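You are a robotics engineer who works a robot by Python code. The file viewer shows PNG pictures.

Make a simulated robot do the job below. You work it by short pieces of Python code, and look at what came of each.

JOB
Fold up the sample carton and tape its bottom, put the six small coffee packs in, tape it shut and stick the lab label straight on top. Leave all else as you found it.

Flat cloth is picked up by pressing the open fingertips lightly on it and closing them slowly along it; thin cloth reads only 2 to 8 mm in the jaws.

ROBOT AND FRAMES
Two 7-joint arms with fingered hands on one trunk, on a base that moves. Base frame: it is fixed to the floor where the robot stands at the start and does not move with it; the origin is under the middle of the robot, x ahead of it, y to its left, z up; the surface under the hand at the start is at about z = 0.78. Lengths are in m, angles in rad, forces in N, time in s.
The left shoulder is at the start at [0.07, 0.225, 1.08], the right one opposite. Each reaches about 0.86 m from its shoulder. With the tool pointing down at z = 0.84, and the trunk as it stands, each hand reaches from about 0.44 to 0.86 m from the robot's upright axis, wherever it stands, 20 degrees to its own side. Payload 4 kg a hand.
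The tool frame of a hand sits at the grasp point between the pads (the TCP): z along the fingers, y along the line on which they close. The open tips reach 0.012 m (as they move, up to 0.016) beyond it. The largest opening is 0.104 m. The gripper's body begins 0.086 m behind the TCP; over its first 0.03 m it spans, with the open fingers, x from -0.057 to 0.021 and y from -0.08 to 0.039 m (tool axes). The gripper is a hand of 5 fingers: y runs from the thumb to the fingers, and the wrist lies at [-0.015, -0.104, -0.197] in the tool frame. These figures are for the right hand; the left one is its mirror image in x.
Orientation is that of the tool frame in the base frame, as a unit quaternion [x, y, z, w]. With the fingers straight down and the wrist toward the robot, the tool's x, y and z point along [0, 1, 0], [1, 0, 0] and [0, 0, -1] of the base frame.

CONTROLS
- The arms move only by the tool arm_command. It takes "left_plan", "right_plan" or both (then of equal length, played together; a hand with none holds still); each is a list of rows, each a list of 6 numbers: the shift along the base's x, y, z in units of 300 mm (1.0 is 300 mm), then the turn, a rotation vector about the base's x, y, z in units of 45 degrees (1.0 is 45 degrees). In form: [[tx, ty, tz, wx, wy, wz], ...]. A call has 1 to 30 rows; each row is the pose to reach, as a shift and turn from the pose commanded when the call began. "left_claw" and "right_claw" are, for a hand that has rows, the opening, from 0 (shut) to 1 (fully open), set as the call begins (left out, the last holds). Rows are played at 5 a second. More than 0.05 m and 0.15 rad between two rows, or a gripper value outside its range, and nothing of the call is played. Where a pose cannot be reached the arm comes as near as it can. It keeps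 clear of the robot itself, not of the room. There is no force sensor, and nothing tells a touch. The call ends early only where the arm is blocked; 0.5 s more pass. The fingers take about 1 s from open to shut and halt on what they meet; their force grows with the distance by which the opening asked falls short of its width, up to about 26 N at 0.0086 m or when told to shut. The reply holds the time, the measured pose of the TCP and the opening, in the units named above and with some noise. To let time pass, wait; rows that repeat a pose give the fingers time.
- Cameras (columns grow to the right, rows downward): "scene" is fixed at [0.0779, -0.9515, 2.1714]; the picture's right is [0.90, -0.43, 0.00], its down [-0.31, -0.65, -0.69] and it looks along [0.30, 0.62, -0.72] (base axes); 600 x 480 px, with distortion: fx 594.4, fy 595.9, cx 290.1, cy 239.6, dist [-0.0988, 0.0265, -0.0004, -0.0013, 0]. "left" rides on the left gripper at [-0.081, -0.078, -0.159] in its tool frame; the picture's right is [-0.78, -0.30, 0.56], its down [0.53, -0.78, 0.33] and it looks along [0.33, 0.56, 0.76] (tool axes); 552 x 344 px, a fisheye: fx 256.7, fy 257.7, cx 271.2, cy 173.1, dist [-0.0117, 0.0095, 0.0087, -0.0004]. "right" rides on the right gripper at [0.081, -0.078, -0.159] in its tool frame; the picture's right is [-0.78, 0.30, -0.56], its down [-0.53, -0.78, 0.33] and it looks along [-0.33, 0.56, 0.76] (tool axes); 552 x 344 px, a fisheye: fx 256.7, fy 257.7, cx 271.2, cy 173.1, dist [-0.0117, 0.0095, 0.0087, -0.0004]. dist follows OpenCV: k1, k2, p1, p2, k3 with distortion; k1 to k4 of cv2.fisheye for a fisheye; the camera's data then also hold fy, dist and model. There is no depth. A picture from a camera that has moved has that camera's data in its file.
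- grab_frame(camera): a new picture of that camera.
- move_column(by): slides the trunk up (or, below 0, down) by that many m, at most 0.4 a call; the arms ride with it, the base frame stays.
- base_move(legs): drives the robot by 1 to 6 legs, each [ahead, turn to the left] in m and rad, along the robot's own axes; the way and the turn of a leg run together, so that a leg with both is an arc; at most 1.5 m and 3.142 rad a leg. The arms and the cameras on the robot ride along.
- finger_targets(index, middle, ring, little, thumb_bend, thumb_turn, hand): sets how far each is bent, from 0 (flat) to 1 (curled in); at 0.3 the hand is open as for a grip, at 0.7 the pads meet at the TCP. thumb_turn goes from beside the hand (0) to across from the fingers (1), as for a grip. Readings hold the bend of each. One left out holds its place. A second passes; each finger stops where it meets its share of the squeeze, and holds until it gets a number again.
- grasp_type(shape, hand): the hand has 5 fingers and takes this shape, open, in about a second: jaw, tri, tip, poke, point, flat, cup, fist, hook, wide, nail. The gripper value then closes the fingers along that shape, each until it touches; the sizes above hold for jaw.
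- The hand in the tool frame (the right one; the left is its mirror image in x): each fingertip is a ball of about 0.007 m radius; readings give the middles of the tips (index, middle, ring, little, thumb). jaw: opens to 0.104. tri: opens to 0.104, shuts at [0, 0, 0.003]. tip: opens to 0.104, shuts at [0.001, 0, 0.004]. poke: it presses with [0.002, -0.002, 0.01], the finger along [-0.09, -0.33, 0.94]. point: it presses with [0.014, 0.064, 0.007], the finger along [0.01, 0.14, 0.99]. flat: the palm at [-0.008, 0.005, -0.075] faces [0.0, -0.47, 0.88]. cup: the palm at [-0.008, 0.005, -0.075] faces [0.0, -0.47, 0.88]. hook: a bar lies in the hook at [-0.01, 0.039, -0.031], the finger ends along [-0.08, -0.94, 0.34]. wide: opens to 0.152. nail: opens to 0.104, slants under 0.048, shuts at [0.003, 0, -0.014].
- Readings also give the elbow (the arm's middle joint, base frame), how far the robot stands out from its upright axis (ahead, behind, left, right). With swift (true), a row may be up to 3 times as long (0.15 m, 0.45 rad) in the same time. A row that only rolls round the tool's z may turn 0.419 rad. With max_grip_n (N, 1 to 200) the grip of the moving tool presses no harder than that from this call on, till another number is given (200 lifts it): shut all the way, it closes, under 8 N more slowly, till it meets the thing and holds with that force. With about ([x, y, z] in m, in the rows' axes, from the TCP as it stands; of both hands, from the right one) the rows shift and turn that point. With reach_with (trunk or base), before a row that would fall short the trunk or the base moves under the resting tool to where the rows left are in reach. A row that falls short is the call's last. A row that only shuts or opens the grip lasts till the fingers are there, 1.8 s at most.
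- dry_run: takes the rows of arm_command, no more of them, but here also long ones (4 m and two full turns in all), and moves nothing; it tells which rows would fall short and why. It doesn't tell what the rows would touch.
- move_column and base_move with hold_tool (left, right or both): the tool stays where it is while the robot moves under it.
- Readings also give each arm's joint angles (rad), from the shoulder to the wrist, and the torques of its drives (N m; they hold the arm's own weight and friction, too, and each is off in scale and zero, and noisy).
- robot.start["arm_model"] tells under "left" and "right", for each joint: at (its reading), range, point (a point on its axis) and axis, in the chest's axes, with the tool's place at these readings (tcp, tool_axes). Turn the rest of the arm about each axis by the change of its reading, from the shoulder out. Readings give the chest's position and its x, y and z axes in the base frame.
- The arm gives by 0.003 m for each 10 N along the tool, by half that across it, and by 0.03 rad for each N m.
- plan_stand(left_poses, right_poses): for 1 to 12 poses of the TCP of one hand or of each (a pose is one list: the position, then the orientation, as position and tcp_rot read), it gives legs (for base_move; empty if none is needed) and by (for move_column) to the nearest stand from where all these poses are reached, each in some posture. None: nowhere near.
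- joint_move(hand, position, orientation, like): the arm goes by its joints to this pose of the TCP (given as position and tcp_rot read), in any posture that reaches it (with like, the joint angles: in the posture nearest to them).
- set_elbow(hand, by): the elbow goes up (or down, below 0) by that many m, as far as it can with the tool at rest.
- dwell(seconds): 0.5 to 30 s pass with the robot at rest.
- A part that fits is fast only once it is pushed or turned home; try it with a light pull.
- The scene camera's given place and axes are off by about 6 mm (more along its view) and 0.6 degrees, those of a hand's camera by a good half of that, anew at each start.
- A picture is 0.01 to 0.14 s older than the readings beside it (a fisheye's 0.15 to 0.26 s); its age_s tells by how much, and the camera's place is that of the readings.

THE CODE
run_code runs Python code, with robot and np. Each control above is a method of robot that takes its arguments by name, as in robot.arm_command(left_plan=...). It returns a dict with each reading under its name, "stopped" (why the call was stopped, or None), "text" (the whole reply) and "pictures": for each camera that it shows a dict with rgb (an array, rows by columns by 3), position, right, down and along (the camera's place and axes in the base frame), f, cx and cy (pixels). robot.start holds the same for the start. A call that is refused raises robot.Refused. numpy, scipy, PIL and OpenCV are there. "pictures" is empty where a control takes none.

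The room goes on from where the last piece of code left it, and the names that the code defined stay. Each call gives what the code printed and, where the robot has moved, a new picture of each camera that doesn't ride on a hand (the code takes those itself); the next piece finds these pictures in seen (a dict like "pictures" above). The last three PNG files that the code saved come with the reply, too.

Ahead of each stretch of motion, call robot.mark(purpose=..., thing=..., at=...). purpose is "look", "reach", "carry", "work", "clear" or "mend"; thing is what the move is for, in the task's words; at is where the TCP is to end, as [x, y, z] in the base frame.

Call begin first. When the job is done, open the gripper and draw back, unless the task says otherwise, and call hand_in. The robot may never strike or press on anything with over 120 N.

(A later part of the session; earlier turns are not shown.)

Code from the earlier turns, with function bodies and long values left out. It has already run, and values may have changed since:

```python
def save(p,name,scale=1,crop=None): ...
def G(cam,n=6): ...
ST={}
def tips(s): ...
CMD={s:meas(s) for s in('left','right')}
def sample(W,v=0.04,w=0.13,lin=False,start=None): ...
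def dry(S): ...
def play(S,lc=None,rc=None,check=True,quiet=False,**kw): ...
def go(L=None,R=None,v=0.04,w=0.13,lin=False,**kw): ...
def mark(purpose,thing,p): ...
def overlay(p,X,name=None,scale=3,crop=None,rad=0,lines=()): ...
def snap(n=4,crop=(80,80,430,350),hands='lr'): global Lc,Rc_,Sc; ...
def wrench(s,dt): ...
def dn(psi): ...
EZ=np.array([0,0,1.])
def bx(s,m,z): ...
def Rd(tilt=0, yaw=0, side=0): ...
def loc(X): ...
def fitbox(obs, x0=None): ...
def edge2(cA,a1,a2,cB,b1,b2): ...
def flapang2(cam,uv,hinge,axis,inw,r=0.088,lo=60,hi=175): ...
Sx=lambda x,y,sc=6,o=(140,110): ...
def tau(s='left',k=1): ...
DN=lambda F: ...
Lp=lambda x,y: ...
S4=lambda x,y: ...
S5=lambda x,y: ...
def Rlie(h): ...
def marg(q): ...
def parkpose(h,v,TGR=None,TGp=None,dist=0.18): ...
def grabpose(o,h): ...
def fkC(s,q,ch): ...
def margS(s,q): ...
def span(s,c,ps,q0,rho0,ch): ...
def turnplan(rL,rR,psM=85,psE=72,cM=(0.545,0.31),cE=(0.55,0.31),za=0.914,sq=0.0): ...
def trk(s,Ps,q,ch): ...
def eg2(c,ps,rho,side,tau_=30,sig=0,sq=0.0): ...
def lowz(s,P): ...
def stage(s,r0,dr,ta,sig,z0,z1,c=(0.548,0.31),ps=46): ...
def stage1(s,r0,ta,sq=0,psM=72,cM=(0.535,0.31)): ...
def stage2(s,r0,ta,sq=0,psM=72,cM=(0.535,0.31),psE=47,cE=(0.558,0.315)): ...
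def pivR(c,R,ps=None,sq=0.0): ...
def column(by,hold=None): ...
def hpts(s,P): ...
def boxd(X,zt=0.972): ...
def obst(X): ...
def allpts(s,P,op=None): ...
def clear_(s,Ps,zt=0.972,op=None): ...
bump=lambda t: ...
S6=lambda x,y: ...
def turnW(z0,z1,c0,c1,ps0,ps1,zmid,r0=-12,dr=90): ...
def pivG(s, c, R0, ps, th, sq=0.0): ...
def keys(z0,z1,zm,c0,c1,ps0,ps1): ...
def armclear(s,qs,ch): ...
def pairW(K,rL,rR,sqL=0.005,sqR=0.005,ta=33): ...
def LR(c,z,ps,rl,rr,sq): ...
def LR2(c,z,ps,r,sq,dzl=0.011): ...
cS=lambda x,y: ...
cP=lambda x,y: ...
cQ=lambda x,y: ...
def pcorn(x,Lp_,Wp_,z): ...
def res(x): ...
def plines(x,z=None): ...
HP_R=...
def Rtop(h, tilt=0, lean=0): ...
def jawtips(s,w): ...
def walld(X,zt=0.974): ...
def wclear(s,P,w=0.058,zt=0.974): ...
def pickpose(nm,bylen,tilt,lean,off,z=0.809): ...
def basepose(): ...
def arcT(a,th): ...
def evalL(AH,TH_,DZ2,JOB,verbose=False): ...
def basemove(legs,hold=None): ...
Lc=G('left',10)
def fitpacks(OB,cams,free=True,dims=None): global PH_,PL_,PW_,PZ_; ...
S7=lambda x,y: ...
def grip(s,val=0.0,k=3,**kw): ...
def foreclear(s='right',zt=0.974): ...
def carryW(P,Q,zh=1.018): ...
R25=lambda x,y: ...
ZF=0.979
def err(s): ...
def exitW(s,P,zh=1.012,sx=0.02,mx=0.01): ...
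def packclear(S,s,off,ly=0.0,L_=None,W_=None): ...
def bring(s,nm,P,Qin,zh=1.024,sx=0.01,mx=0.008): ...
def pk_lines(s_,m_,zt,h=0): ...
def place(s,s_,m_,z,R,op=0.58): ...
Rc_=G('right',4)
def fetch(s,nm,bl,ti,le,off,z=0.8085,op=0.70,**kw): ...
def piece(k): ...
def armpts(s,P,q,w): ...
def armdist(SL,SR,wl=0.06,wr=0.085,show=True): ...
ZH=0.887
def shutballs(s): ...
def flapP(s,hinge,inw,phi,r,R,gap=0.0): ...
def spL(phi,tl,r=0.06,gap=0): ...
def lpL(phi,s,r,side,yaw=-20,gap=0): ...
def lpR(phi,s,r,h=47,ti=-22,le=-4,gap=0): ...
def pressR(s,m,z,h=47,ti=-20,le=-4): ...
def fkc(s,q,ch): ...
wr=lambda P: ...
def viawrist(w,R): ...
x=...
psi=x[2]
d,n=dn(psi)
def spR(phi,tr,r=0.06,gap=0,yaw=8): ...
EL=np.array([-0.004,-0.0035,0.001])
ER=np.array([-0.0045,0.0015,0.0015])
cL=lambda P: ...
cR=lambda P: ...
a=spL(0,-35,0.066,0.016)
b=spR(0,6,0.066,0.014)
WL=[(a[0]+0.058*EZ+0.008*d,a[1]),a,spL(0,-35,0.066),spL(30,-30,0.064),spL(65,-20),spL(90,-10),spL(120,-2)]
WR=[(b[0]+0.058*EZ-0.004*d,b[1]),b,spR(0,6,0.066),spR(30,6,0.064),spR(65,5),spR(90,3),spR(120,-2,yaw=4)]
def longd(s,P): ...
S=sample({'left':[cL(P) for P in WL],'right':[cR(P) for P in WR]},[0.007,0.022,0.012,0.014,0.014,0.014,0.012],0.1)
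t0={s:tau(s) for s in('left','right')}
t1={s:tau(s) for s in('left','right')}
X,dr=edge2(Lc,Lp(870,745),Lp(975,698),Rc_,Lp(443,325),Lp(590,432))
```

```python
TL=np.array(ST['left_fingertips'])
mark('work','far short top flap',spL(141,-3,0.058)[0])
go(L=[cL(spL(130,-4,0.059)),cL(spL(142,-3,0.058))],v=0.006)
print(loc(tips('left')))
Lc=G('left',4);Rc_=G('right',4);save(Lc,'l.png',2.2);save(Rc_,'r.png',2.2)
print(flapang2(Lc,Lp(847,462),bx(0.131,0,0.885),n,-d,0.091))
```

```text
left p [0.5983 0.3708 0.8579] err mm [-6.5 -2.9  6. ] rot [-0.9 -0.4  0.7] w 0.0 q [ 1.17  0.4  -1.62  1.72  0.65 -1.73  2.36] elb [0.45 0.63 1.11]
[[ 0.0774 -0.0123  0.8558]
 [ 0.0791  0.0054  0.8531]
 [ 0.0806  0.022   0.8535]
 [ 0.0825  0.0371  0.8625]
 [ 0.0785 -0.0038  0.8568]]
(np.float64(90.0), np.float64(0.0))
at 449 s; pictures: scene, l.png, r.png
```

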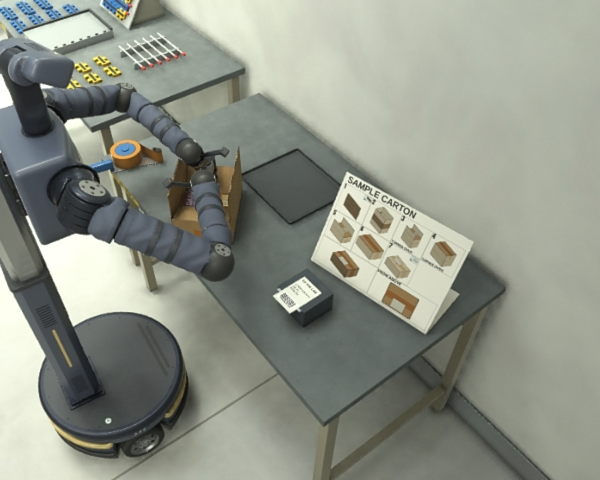

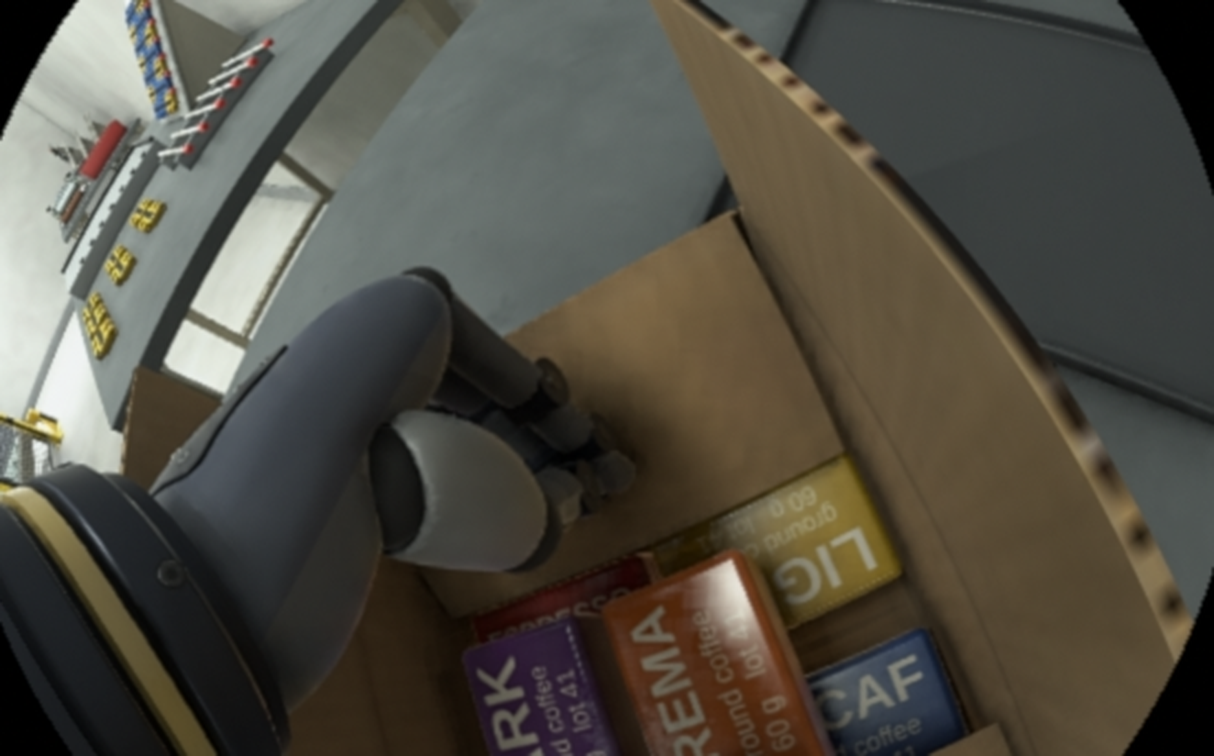

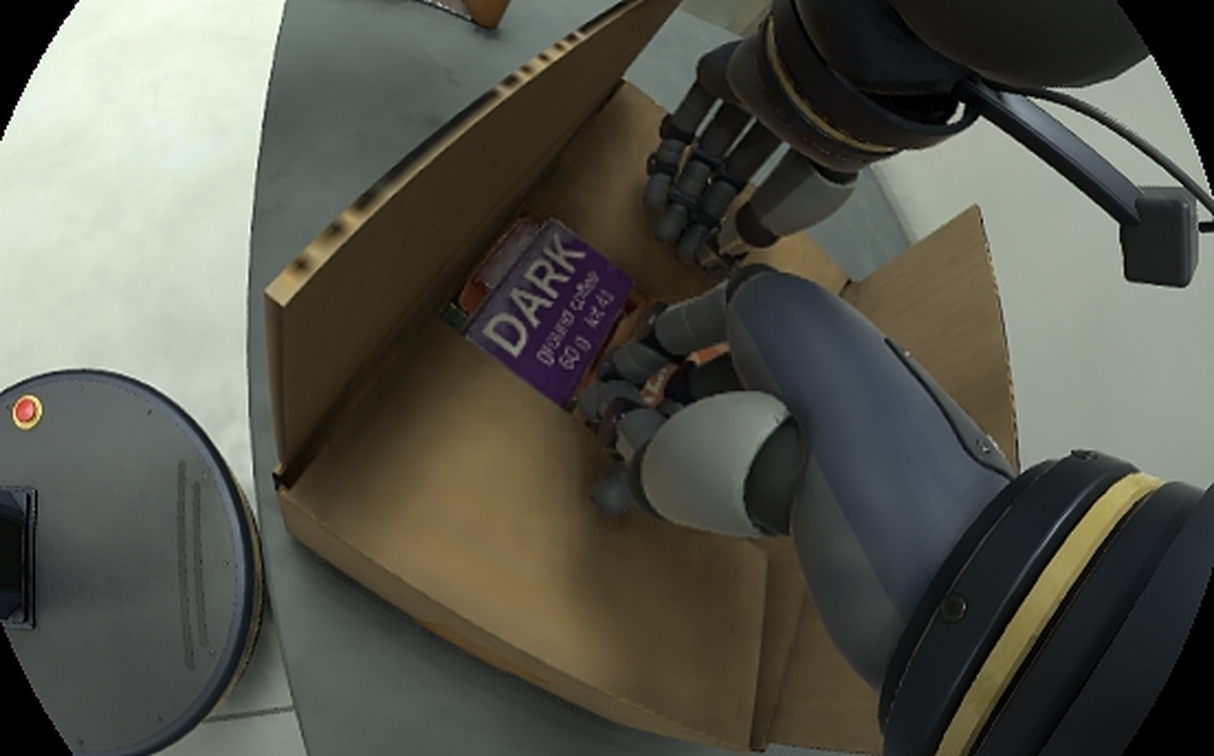

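```python
Lc=G('left',8);Rc_=G('right',8)
def flaplines(sg,phi,r=0.091,zh=0.885):
    a=np.radians(phi);s_=sg*(0.131-r*np.sin(a))+sg*0.002*np.cos(a)*-1*-1;z=zh+r*np.cos(a)+0.002*np.sin(a);return [(bx(s_,0.087,z),bx(s_,-0.087,z))]
overlay(Lc,[], 'l.png',5,(180,170,470,344),lines=flaplines(1,120)+flaplines(1,130)+flaplines(1,140))
overlay(Rc_,[], 'r.png',9,(190,50,330,180),lines=flaplines(1,120)+flaplines(1,130)+flaplines(1,140))
print(ST['left_fingertips'],ST['right_fingertips'])
```

```text
[[-0.0062, 0.0007, 0.0031], [0.0117, 0.0027, 0.0029], [0.028, 0.0042, -0.0002], [0.0415, 0.0056, -0.0115], [0.0021, 0.0018, 0.0007]] [[0.0055, 0.029, 0.0041], [-0.0113, -0.0018, 0.0005], [-0.0272, 0.0151, 0.0001], [-0.0417, 0.0176, -0.0124], [0.0037, 0.0237, -0.01]]
at 449 s; pictures: l.png, r.png
```

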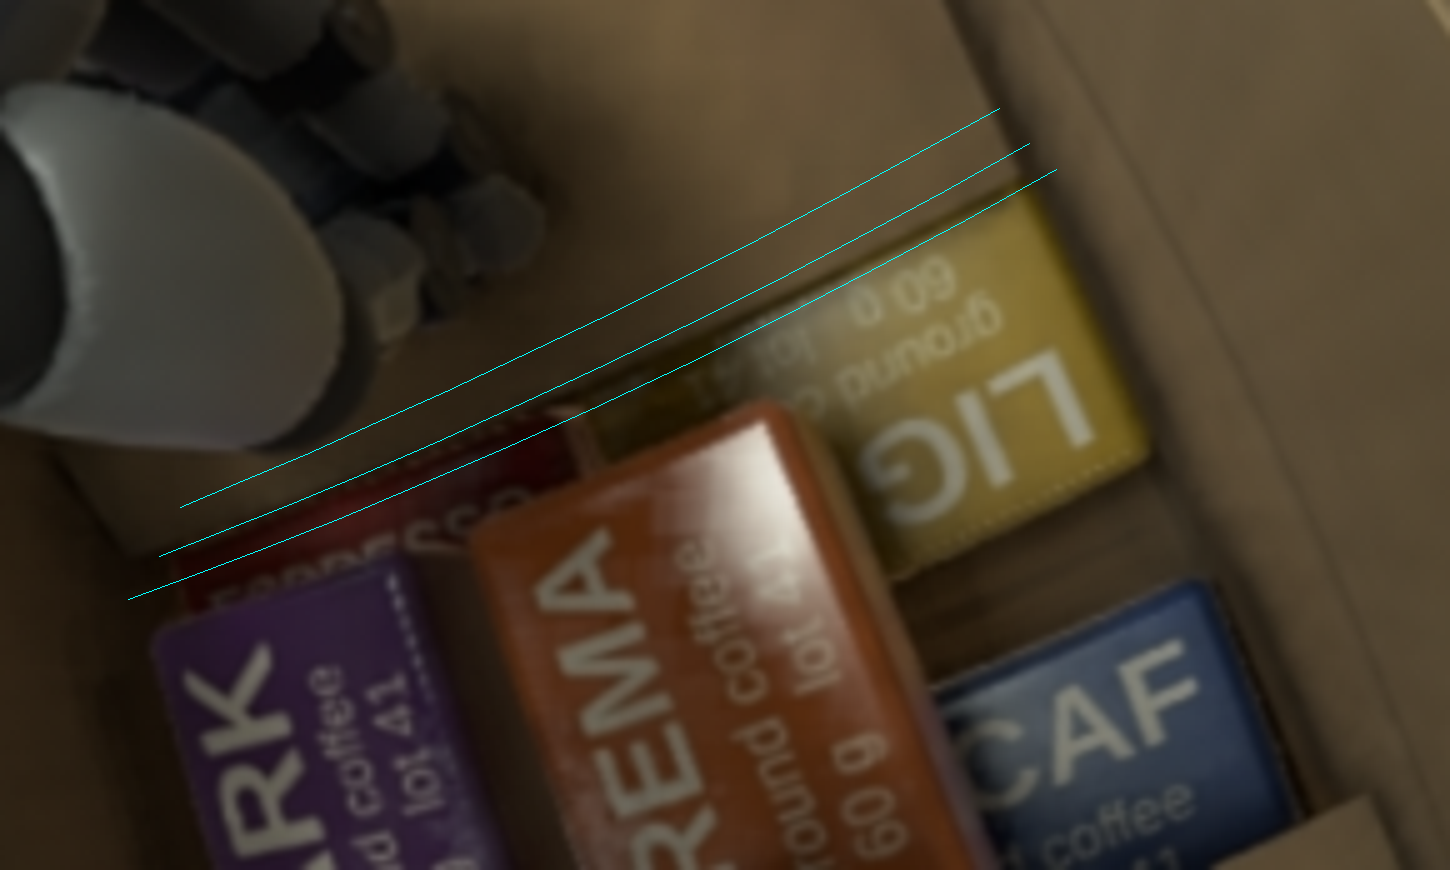

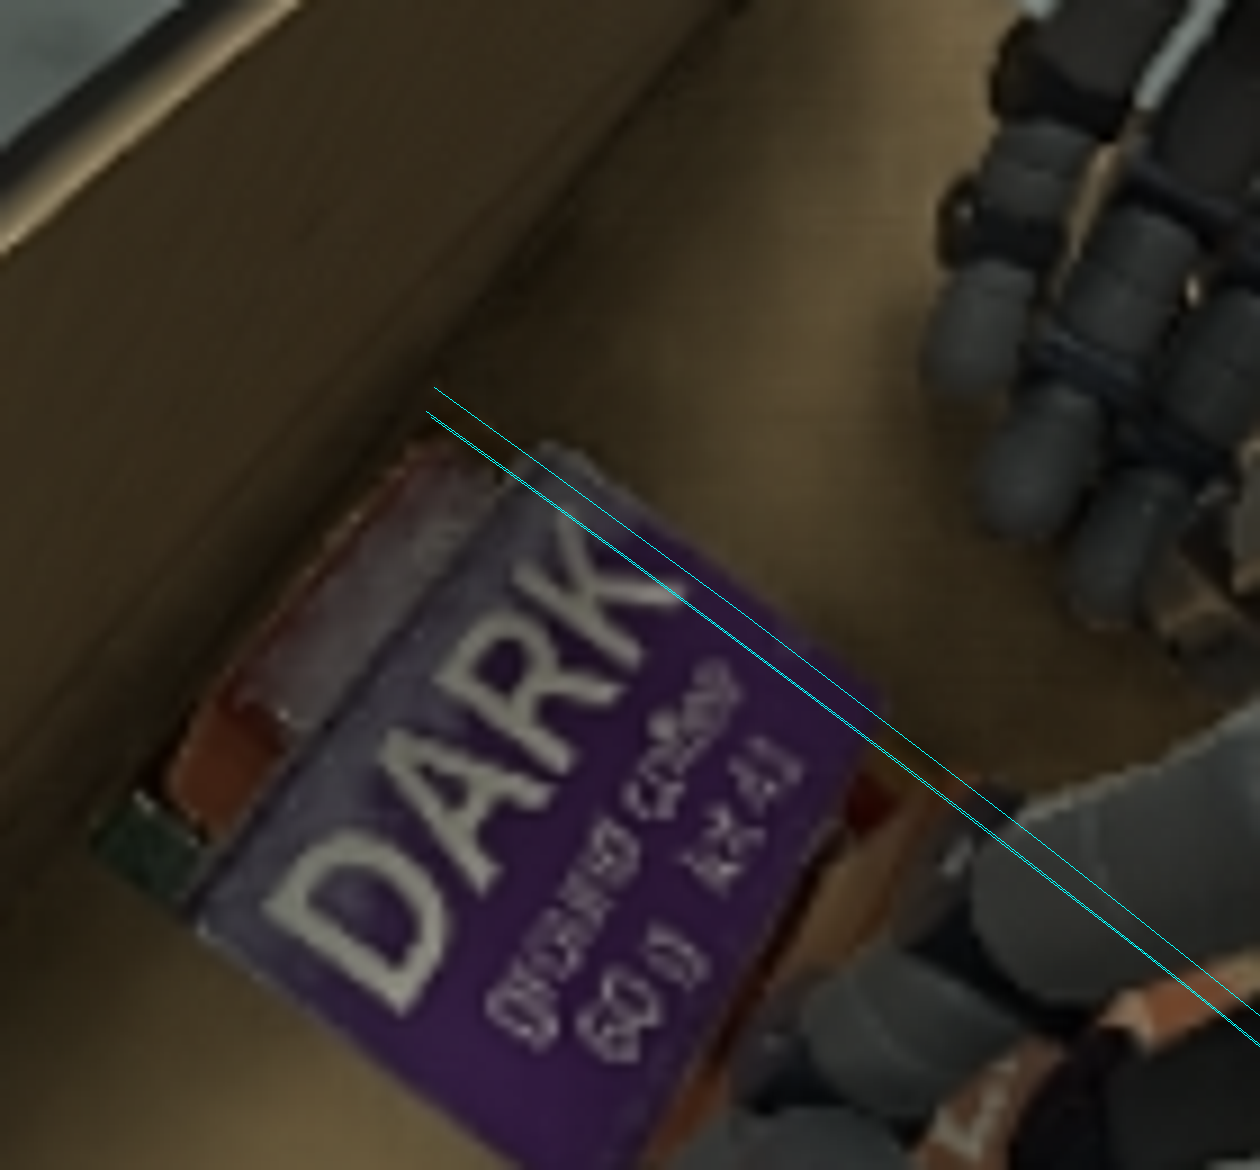

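```python
pL,RLc=CMD['left']
go(L=[(pL+0.006*d-0.004*EZ,RLc)],v=0.004)
print(loc(tips('left')))
Lc=G('left',8)
overlay(Lc,[], 'l.png',5,(180,170,470,344),lines=flaplines(1,130)+flaplines(1,140));
```

```text
left p [0.6009 0.3716 0.8546] err mm [-7.7 -6.7  6.7] rot [-1.  -0.3  0.5] w 0.0 q [ 1.16  0.41 -1.62  1.71  0.64 -1.72  2.35] elb [0.45 0.63 1.11]
[[ 0.0796 -0.0138  0.8525]
 [ 0.0805  0.0026  0.8491]
 [ 0.083   0.0205  0.8502]
 [ 0.0849  0.0356  0.8592]
 [ 0.0808 -0.0052  0.8535]]
at 449 s; pictures: scene, l.png
```

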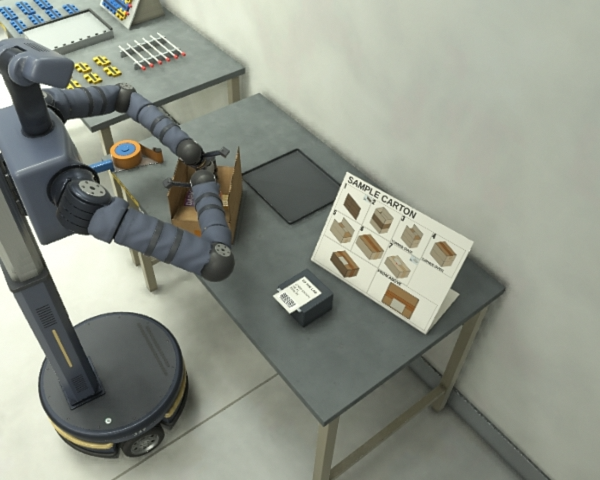

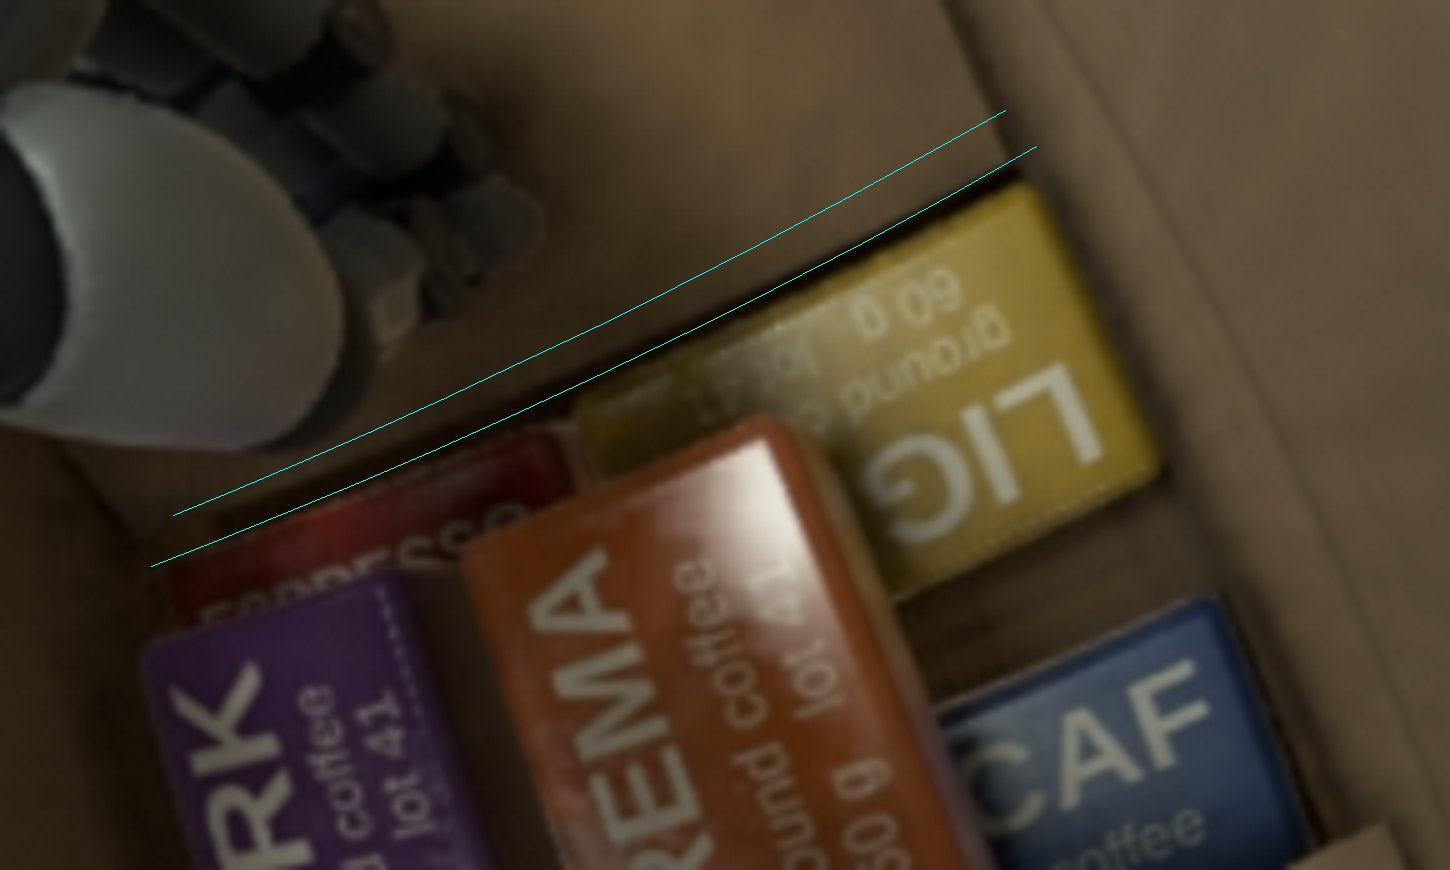

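```python
def tipL(s,m,z,R):
    b=TL[:3]@R.T;p=bx(s,m,0)-b[1];p[2]=z+0.007-b[:,2].min();return p,R
RLr=Rd(-18,0,-4)
mark('clear','far short top flap',tipL(0.124,0.002,0.903,RLr)[0])
go(L=[cL(spL(122,-5,0.058)),cL(spL(92,-10,0.05)),cL(tipL(0.108,0.002,0.908,RLr))],v=[0.012,0.015,0.015])
snap()
overlay(Lc,[], 'l.png',4,(150,100,470,344),lines=flaplines(1,80)+flaplines(1,90)+flaplines(1,100))
overlay(Rc_,[], 'r.png',6,(190,20,420,200),lines=flaplines(1,80)+flaplines(1,90)+flaplines(1,100));print(loc(tips('left')))
```

```text
left p [0.6211 0.3911 0.9196] err mm [-3.8 -3.4  1.7] rot [-0.5 -0.   1.1] w 0.0 q [ 1.25  0.52 -1.42  1.67  0.98 -1.68  2.09] elb [0.45 0.66 1.14]
[[ 0.1069 -0.0163  0.9169]
 [ 0.1084  0.002   0.9139]
 [ 0.1106  0.0181  0.9163]
 [ 0.1152  0.0324  0.9256]
 [ 0.1105 -0.0075  0.9189]]
at 451 s; pictures: scene, s.png, l.png, r.png
```

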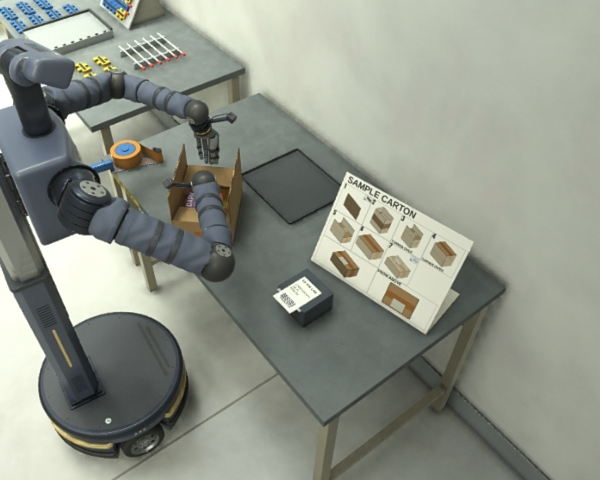

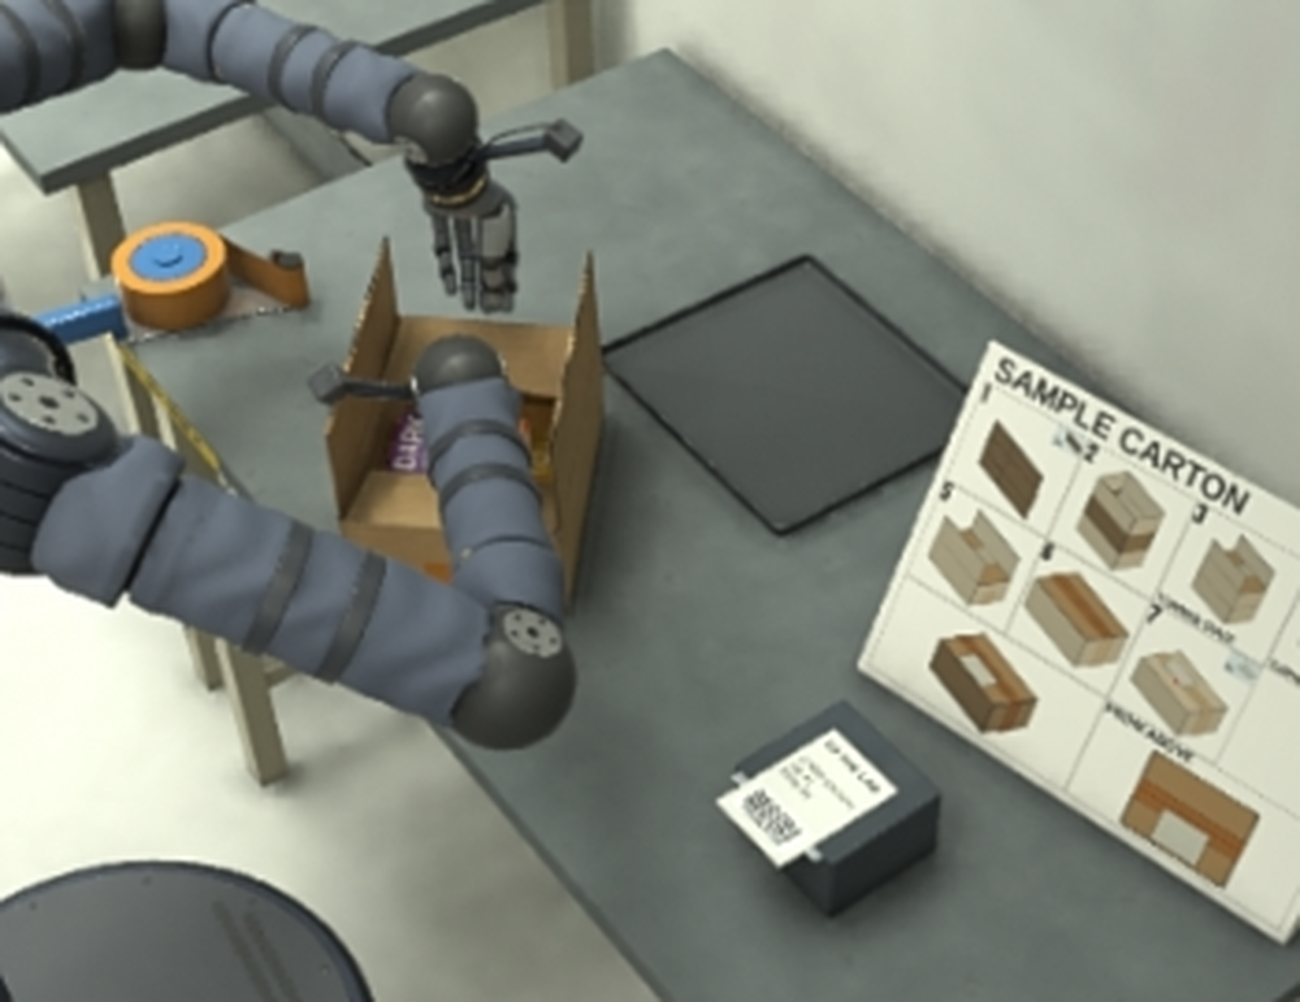

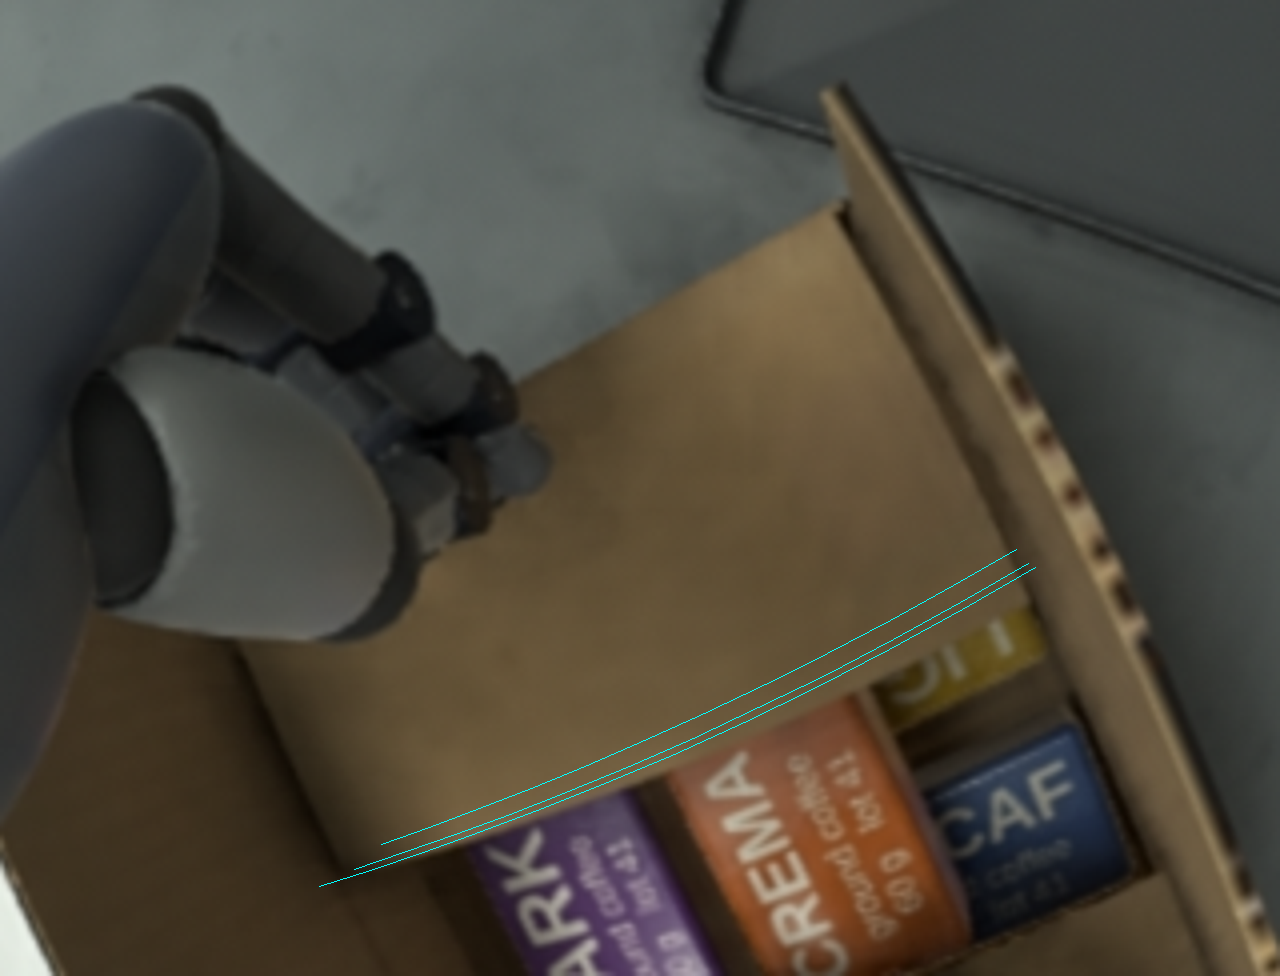

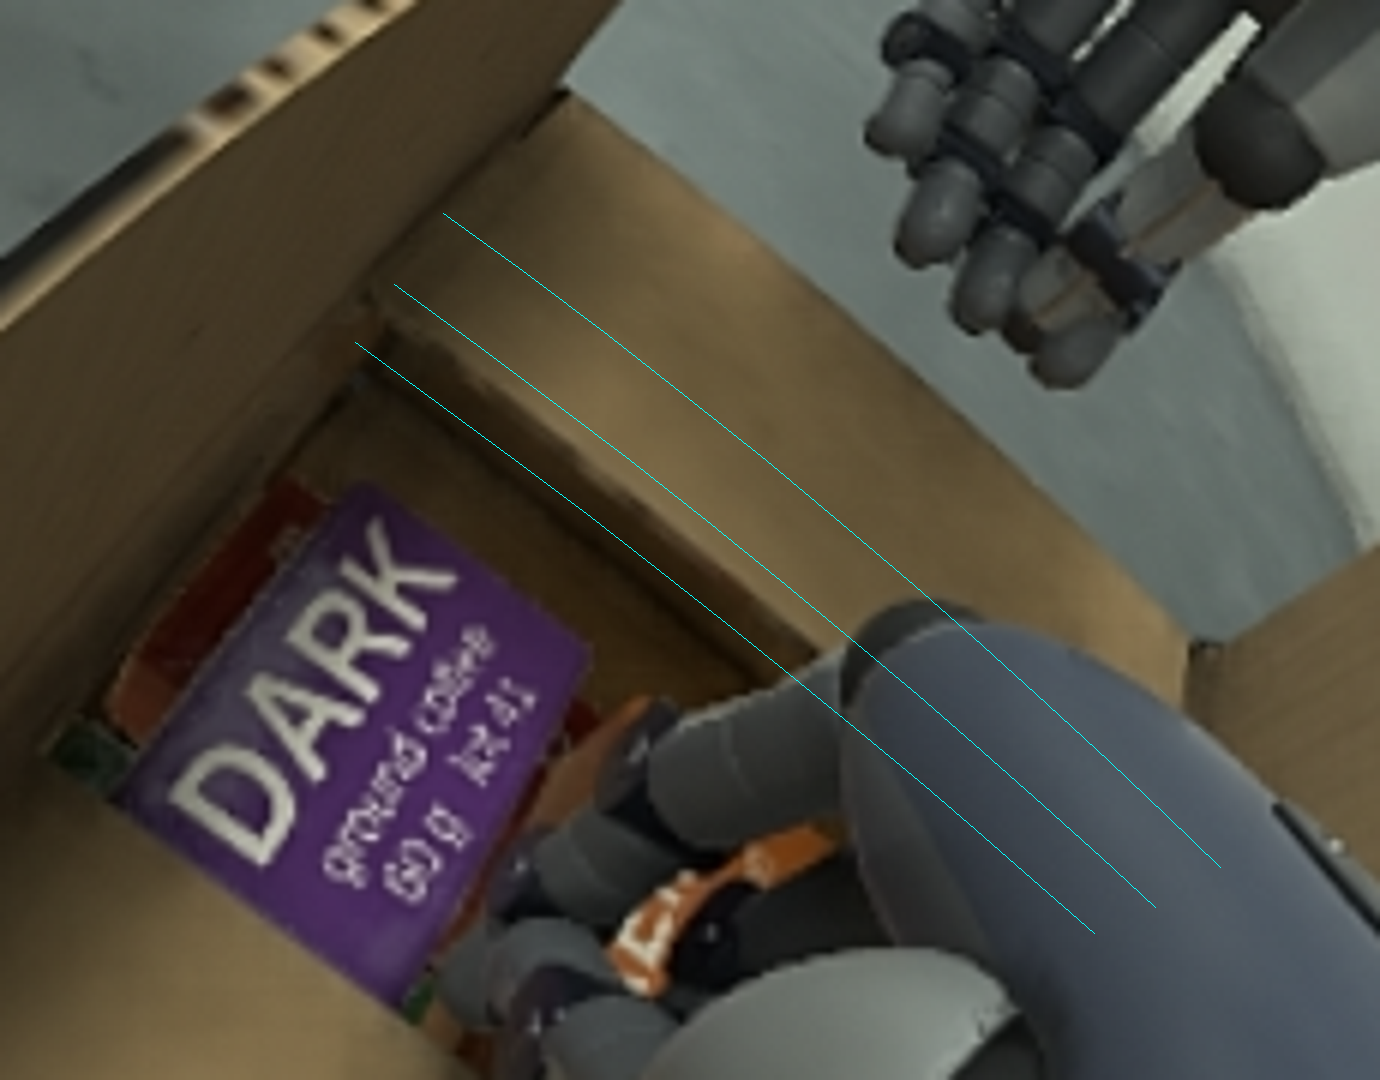

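```python
L4_=lambda x,y:Sx(x,y,4,(150,100));R6_=lambda x,y:Sx(x,y,6,(190,20))
x=fitbox([(Lc,L4_(840,208),(0.132,-0.087,0.887)),(Lc,L4_(1028,603),(0.04,-0.087,0.886)),(Lc,L4_(345,870),(0.04,0.087,0.886)),(Rc_,R6_(568,92),(0.132,0.087,0.887)),(Rc_,R6_(1188,645),(0.132,-0.087,0.887)),(Rc_,Lp(278,487),(-0.132,0.088,0.887)),(Rc_,Lp(755,748),(-0.132,-0.088,0.887))])
bc=np.array([x[0],x[1],0]);psi=x[2];d,n=dn(psi)
RLr=Rd(-18,0,-4)
mark('mend','coffee pack CREMA, in the near flap\'s way',bx(0.0,0.0,0.865))
go(L=[cL(tipL(0.122,0.002,0.896,RLr)),cL(tipL(0.125,0.002,0.888,RLr)),cL(tipL(0.125,0.002,0.8845,RLr))],R=[cR((bx(-0.072,0.006,0.888),Rd(0,3,6))),cR((bx(-0.07,0.004,0.922),Rd(-2,2,5))),cR((bx(-0.05,0.002,0.95),Rd(-4,0,4)))],v=[0.012,0.02,0.02])
print(loc(tips('left')),ST['right_fingertips'])
snap()
overlay(Rc_,[], 'r.png',2.2,lines=flaplines(-1,60)+flaplines(-1,75)+pk_lines(0.0,0.047,0.8535,90)+pk_lines(-0.003,-0.012,0.8535,90));
overlay(Lc,[], 'l.png',2.2,lines=flaplines(-1,60)+flaplines(-1,75)+pk_lines(0.0,0.047,0.8535,90)+pk_lines(-0.003,-0.012,0.8535,90));
```

```text
fit [ 0.5388  0.3129 48.1818] res mm [1.7 2.5 4.9 2.8 3.5 1.5 3.4]
left p [0.6284 0.3979 0.8959] err mm [-4.2 -4.3  1.5] rot [-0.8  0.   1.4] w 0.0 q [ 1.23  0.54 -1.46  1.63  0.96 -1.6   2.05] elb [0.44 0.67 1.14]
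right p [0.5026 0.2782 0.9507] err mm [-5.9  2.7  2.2] rot [-0.4 -0.2  0.4] w 0.0009 q [ 1.14  0.6  -1.34  2.03  1.05 -1.16  0.48] elb [ 0.36 -0.1   1.12]
[[ 0.123  -0.0166  0.8932]
 [ 0.1244  0.0017  0.8902]
 [ 0.1265  0.0177  0.8926]
 [ 0.131   0.0321  0.9018]
 [ 0.1266 -0.0078  0.8952]] [[0.0055, 0.018, 0.0046], [-0.0113, 0.0028, 0.0039], [-0.0264, 0.0037, 0.0015], [-0.0426, 0.0055, -0.0117], [0.0012, -0.0031, 0.002]]
at 453 s; pictures: scene, s.png, r.png, l.png
```

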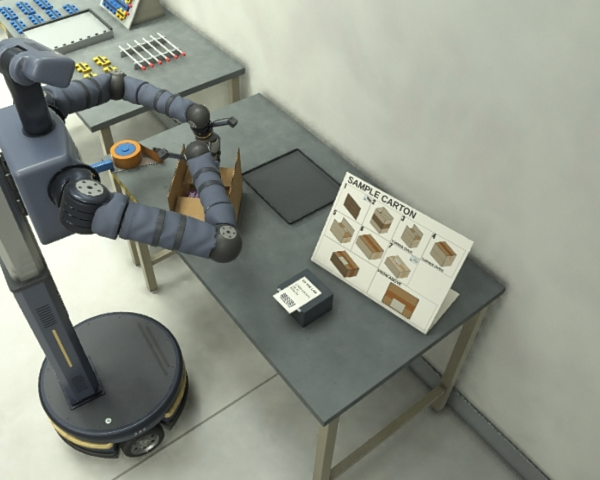

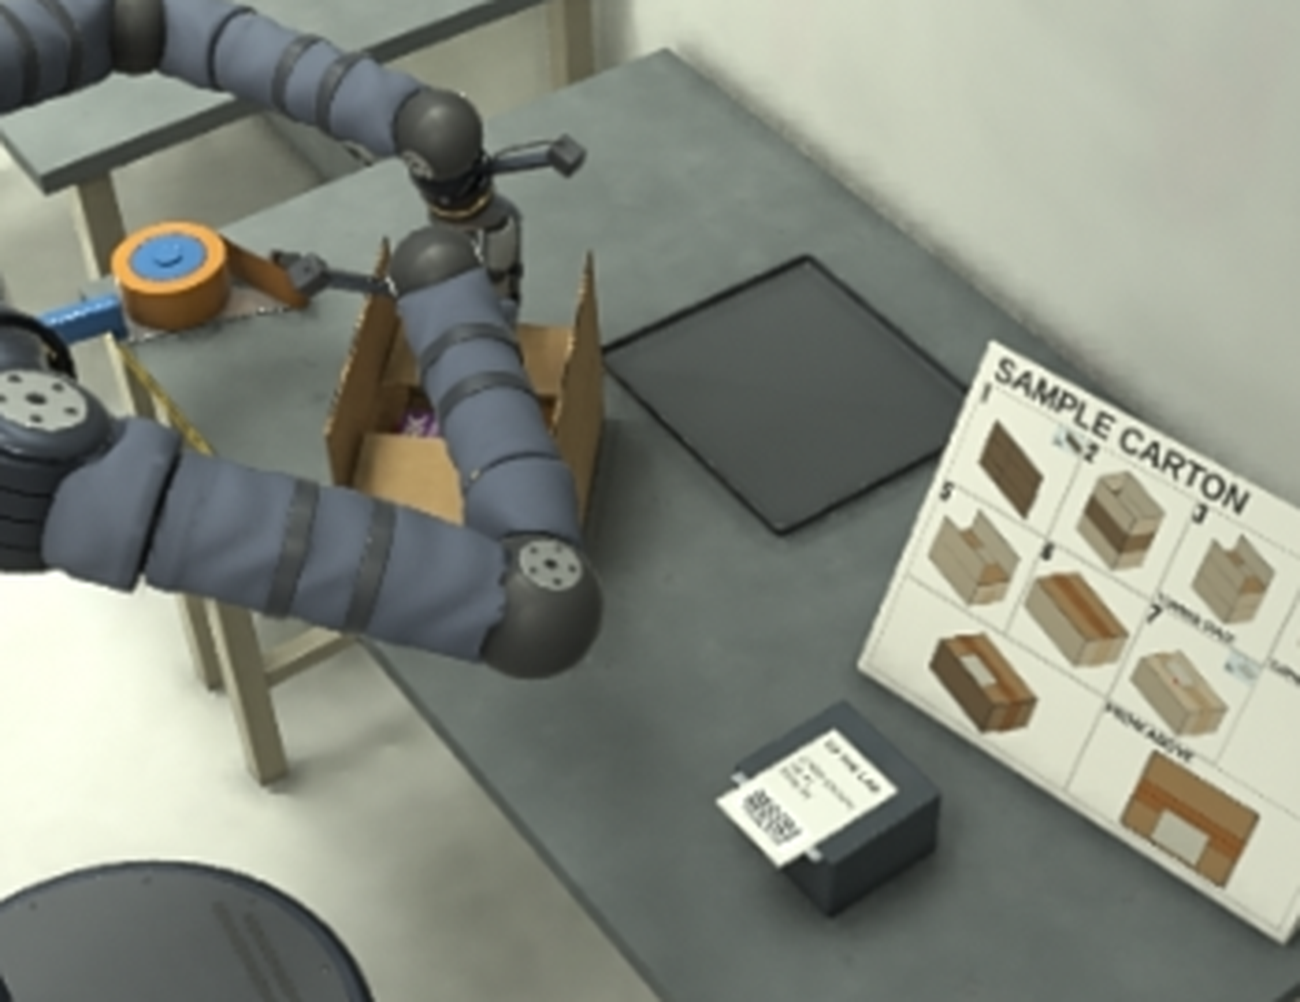

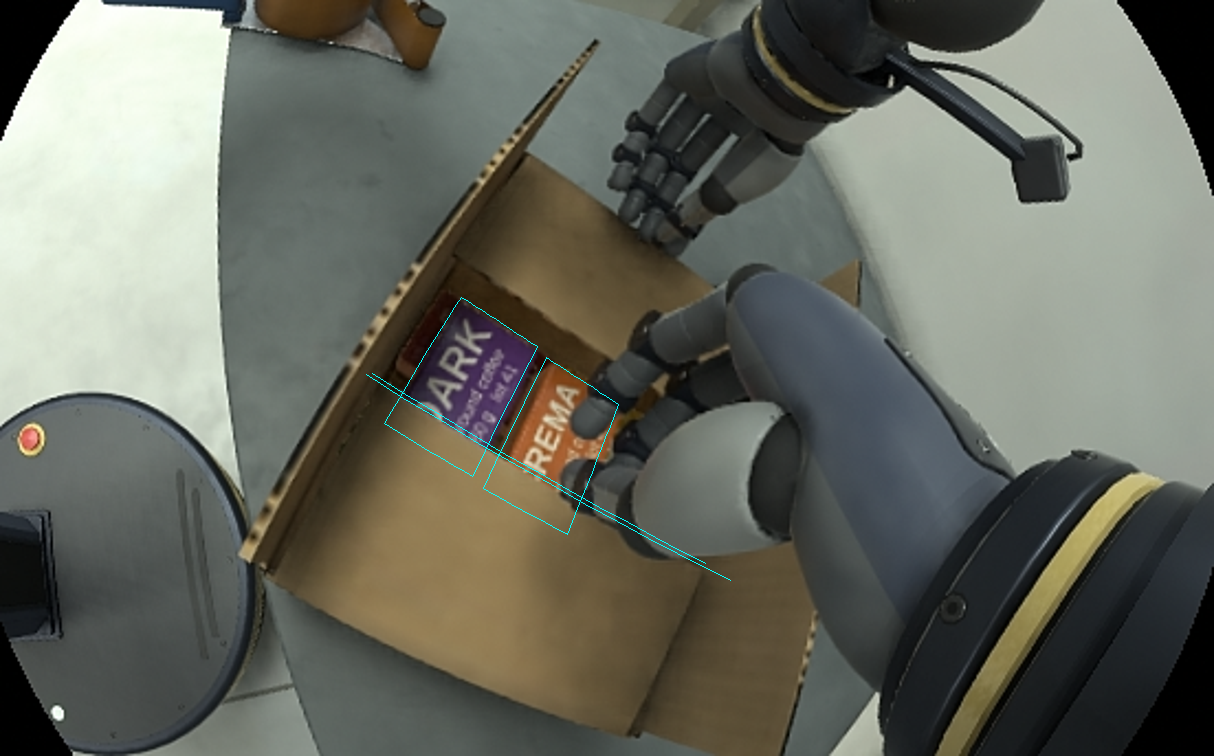

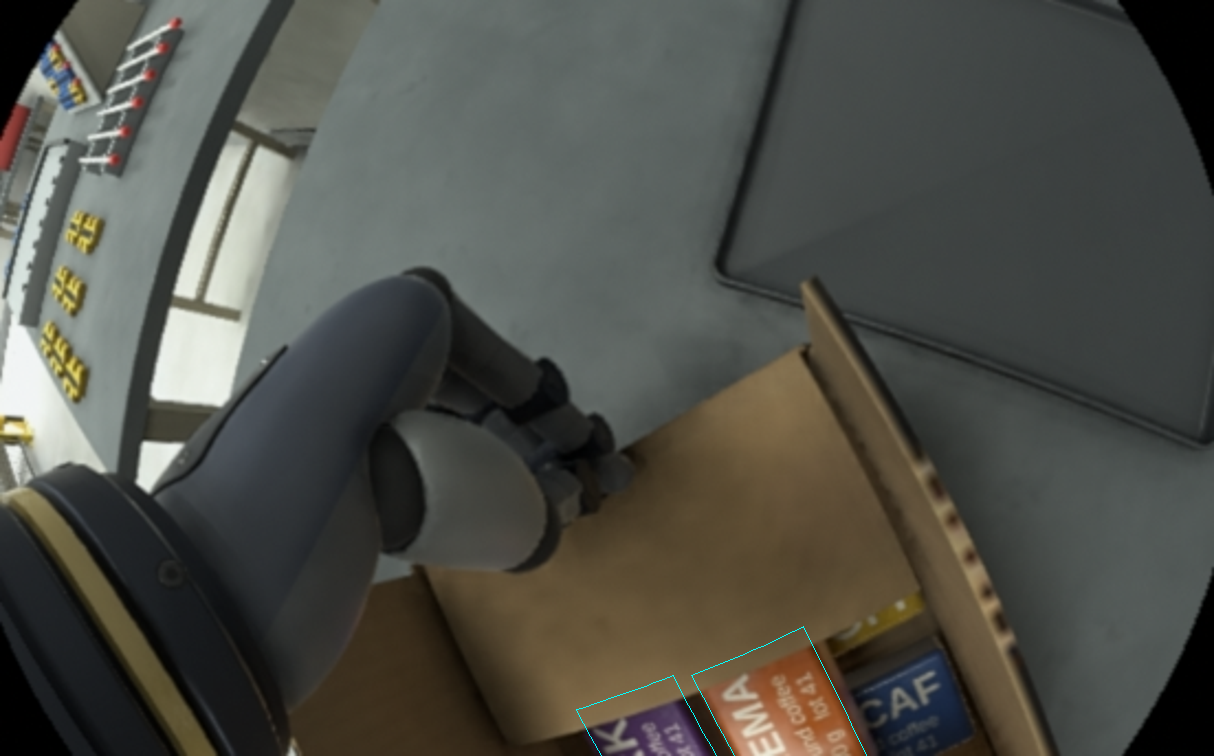

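```python
TRn=np.array(ST['right_fingertips'])
def tipR(s,m,z,R):
    b=np.array(ST['right_fingertips'])[:3]@R.T;p=bx(s,m,0)-b[1];p[2]=z+0.007-b[:,2].min();return p,R
ER=np.array([-0.005,0.002,0.0018]);Rdr=Rd(0,0,3)
pL,RLc=CMD['left']
go(L=[(pL-0.001*EZ,RLc),(pL-0.003*EZ,RLc),(pL-0.004*EZ,RLc),(pL-0.004*EZ,RLc)],R=[cR(tipR(-0.014,-0.012,0.925,Rdr)),cR(tipR(-0.008,-0.012,0.875,Rdr)),cR(tipR(-0.008,-0.012,0.857,Rdr)),cR(tipR(-0.008,-0.012,0.8505,Rdr))],v=[0.022,0.025,0.012,0.005])
print(loc(tips('left')),loc(tips('right')))
Lc=G('left',6);Rc_=G('right',6)
overlay(Rc_,[], 'r.png',2.2,lines=pk_lines(0.0,0.047,0.8535,90)+pk_lines(-0.003,-0.012,0.8535,90));
overlay(Lc,[], 'l.png',2.2,lines=pk_lines(0.0,0.047,0.8535,90)+pk_lines(-0.003,-0.012,0.8535,90));
```

```text
left p [0.629  0.3981 0.8924] err mm [-3.6 -4.2  2. ] rot [-0.5 -0.1  1.4] w 0.0 q [ 1.23  0.53 -1.46  1.62  0.95 -1.6   2.05] elb [0.44 0.67 1.13]
right p [0.531  0.3048 0.8631] err mm [-6.2  2.5  2.9] rot [-0.4 -0.2  0.1] w 0.0 q [ 0.98  0.51 -1.4   1.83  0.84 -0.96  0.43] elb [ 0.35 -0.07  1.07]
[[ 0.1235 -0.0169  0.8897]
 [ 0.1256  0.0004  0.8885]
 [ 0.127   0.0175  0.8891]
 [ 0.1315  0.0318  0.8983]
 [ 0.127  -0.0077  0.8916]] [[-0.004   0.0055  0.859 ]
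 [-0.0102 -0.0116  0.8586]
 [-0.0082 -0.0269  0.8613]
 [-0.0057 -0.0428  0.8729]
 [-0.0044 -0.0016  0.864 ]]
at 455 s; pictures: scene, r.png, l.png
```

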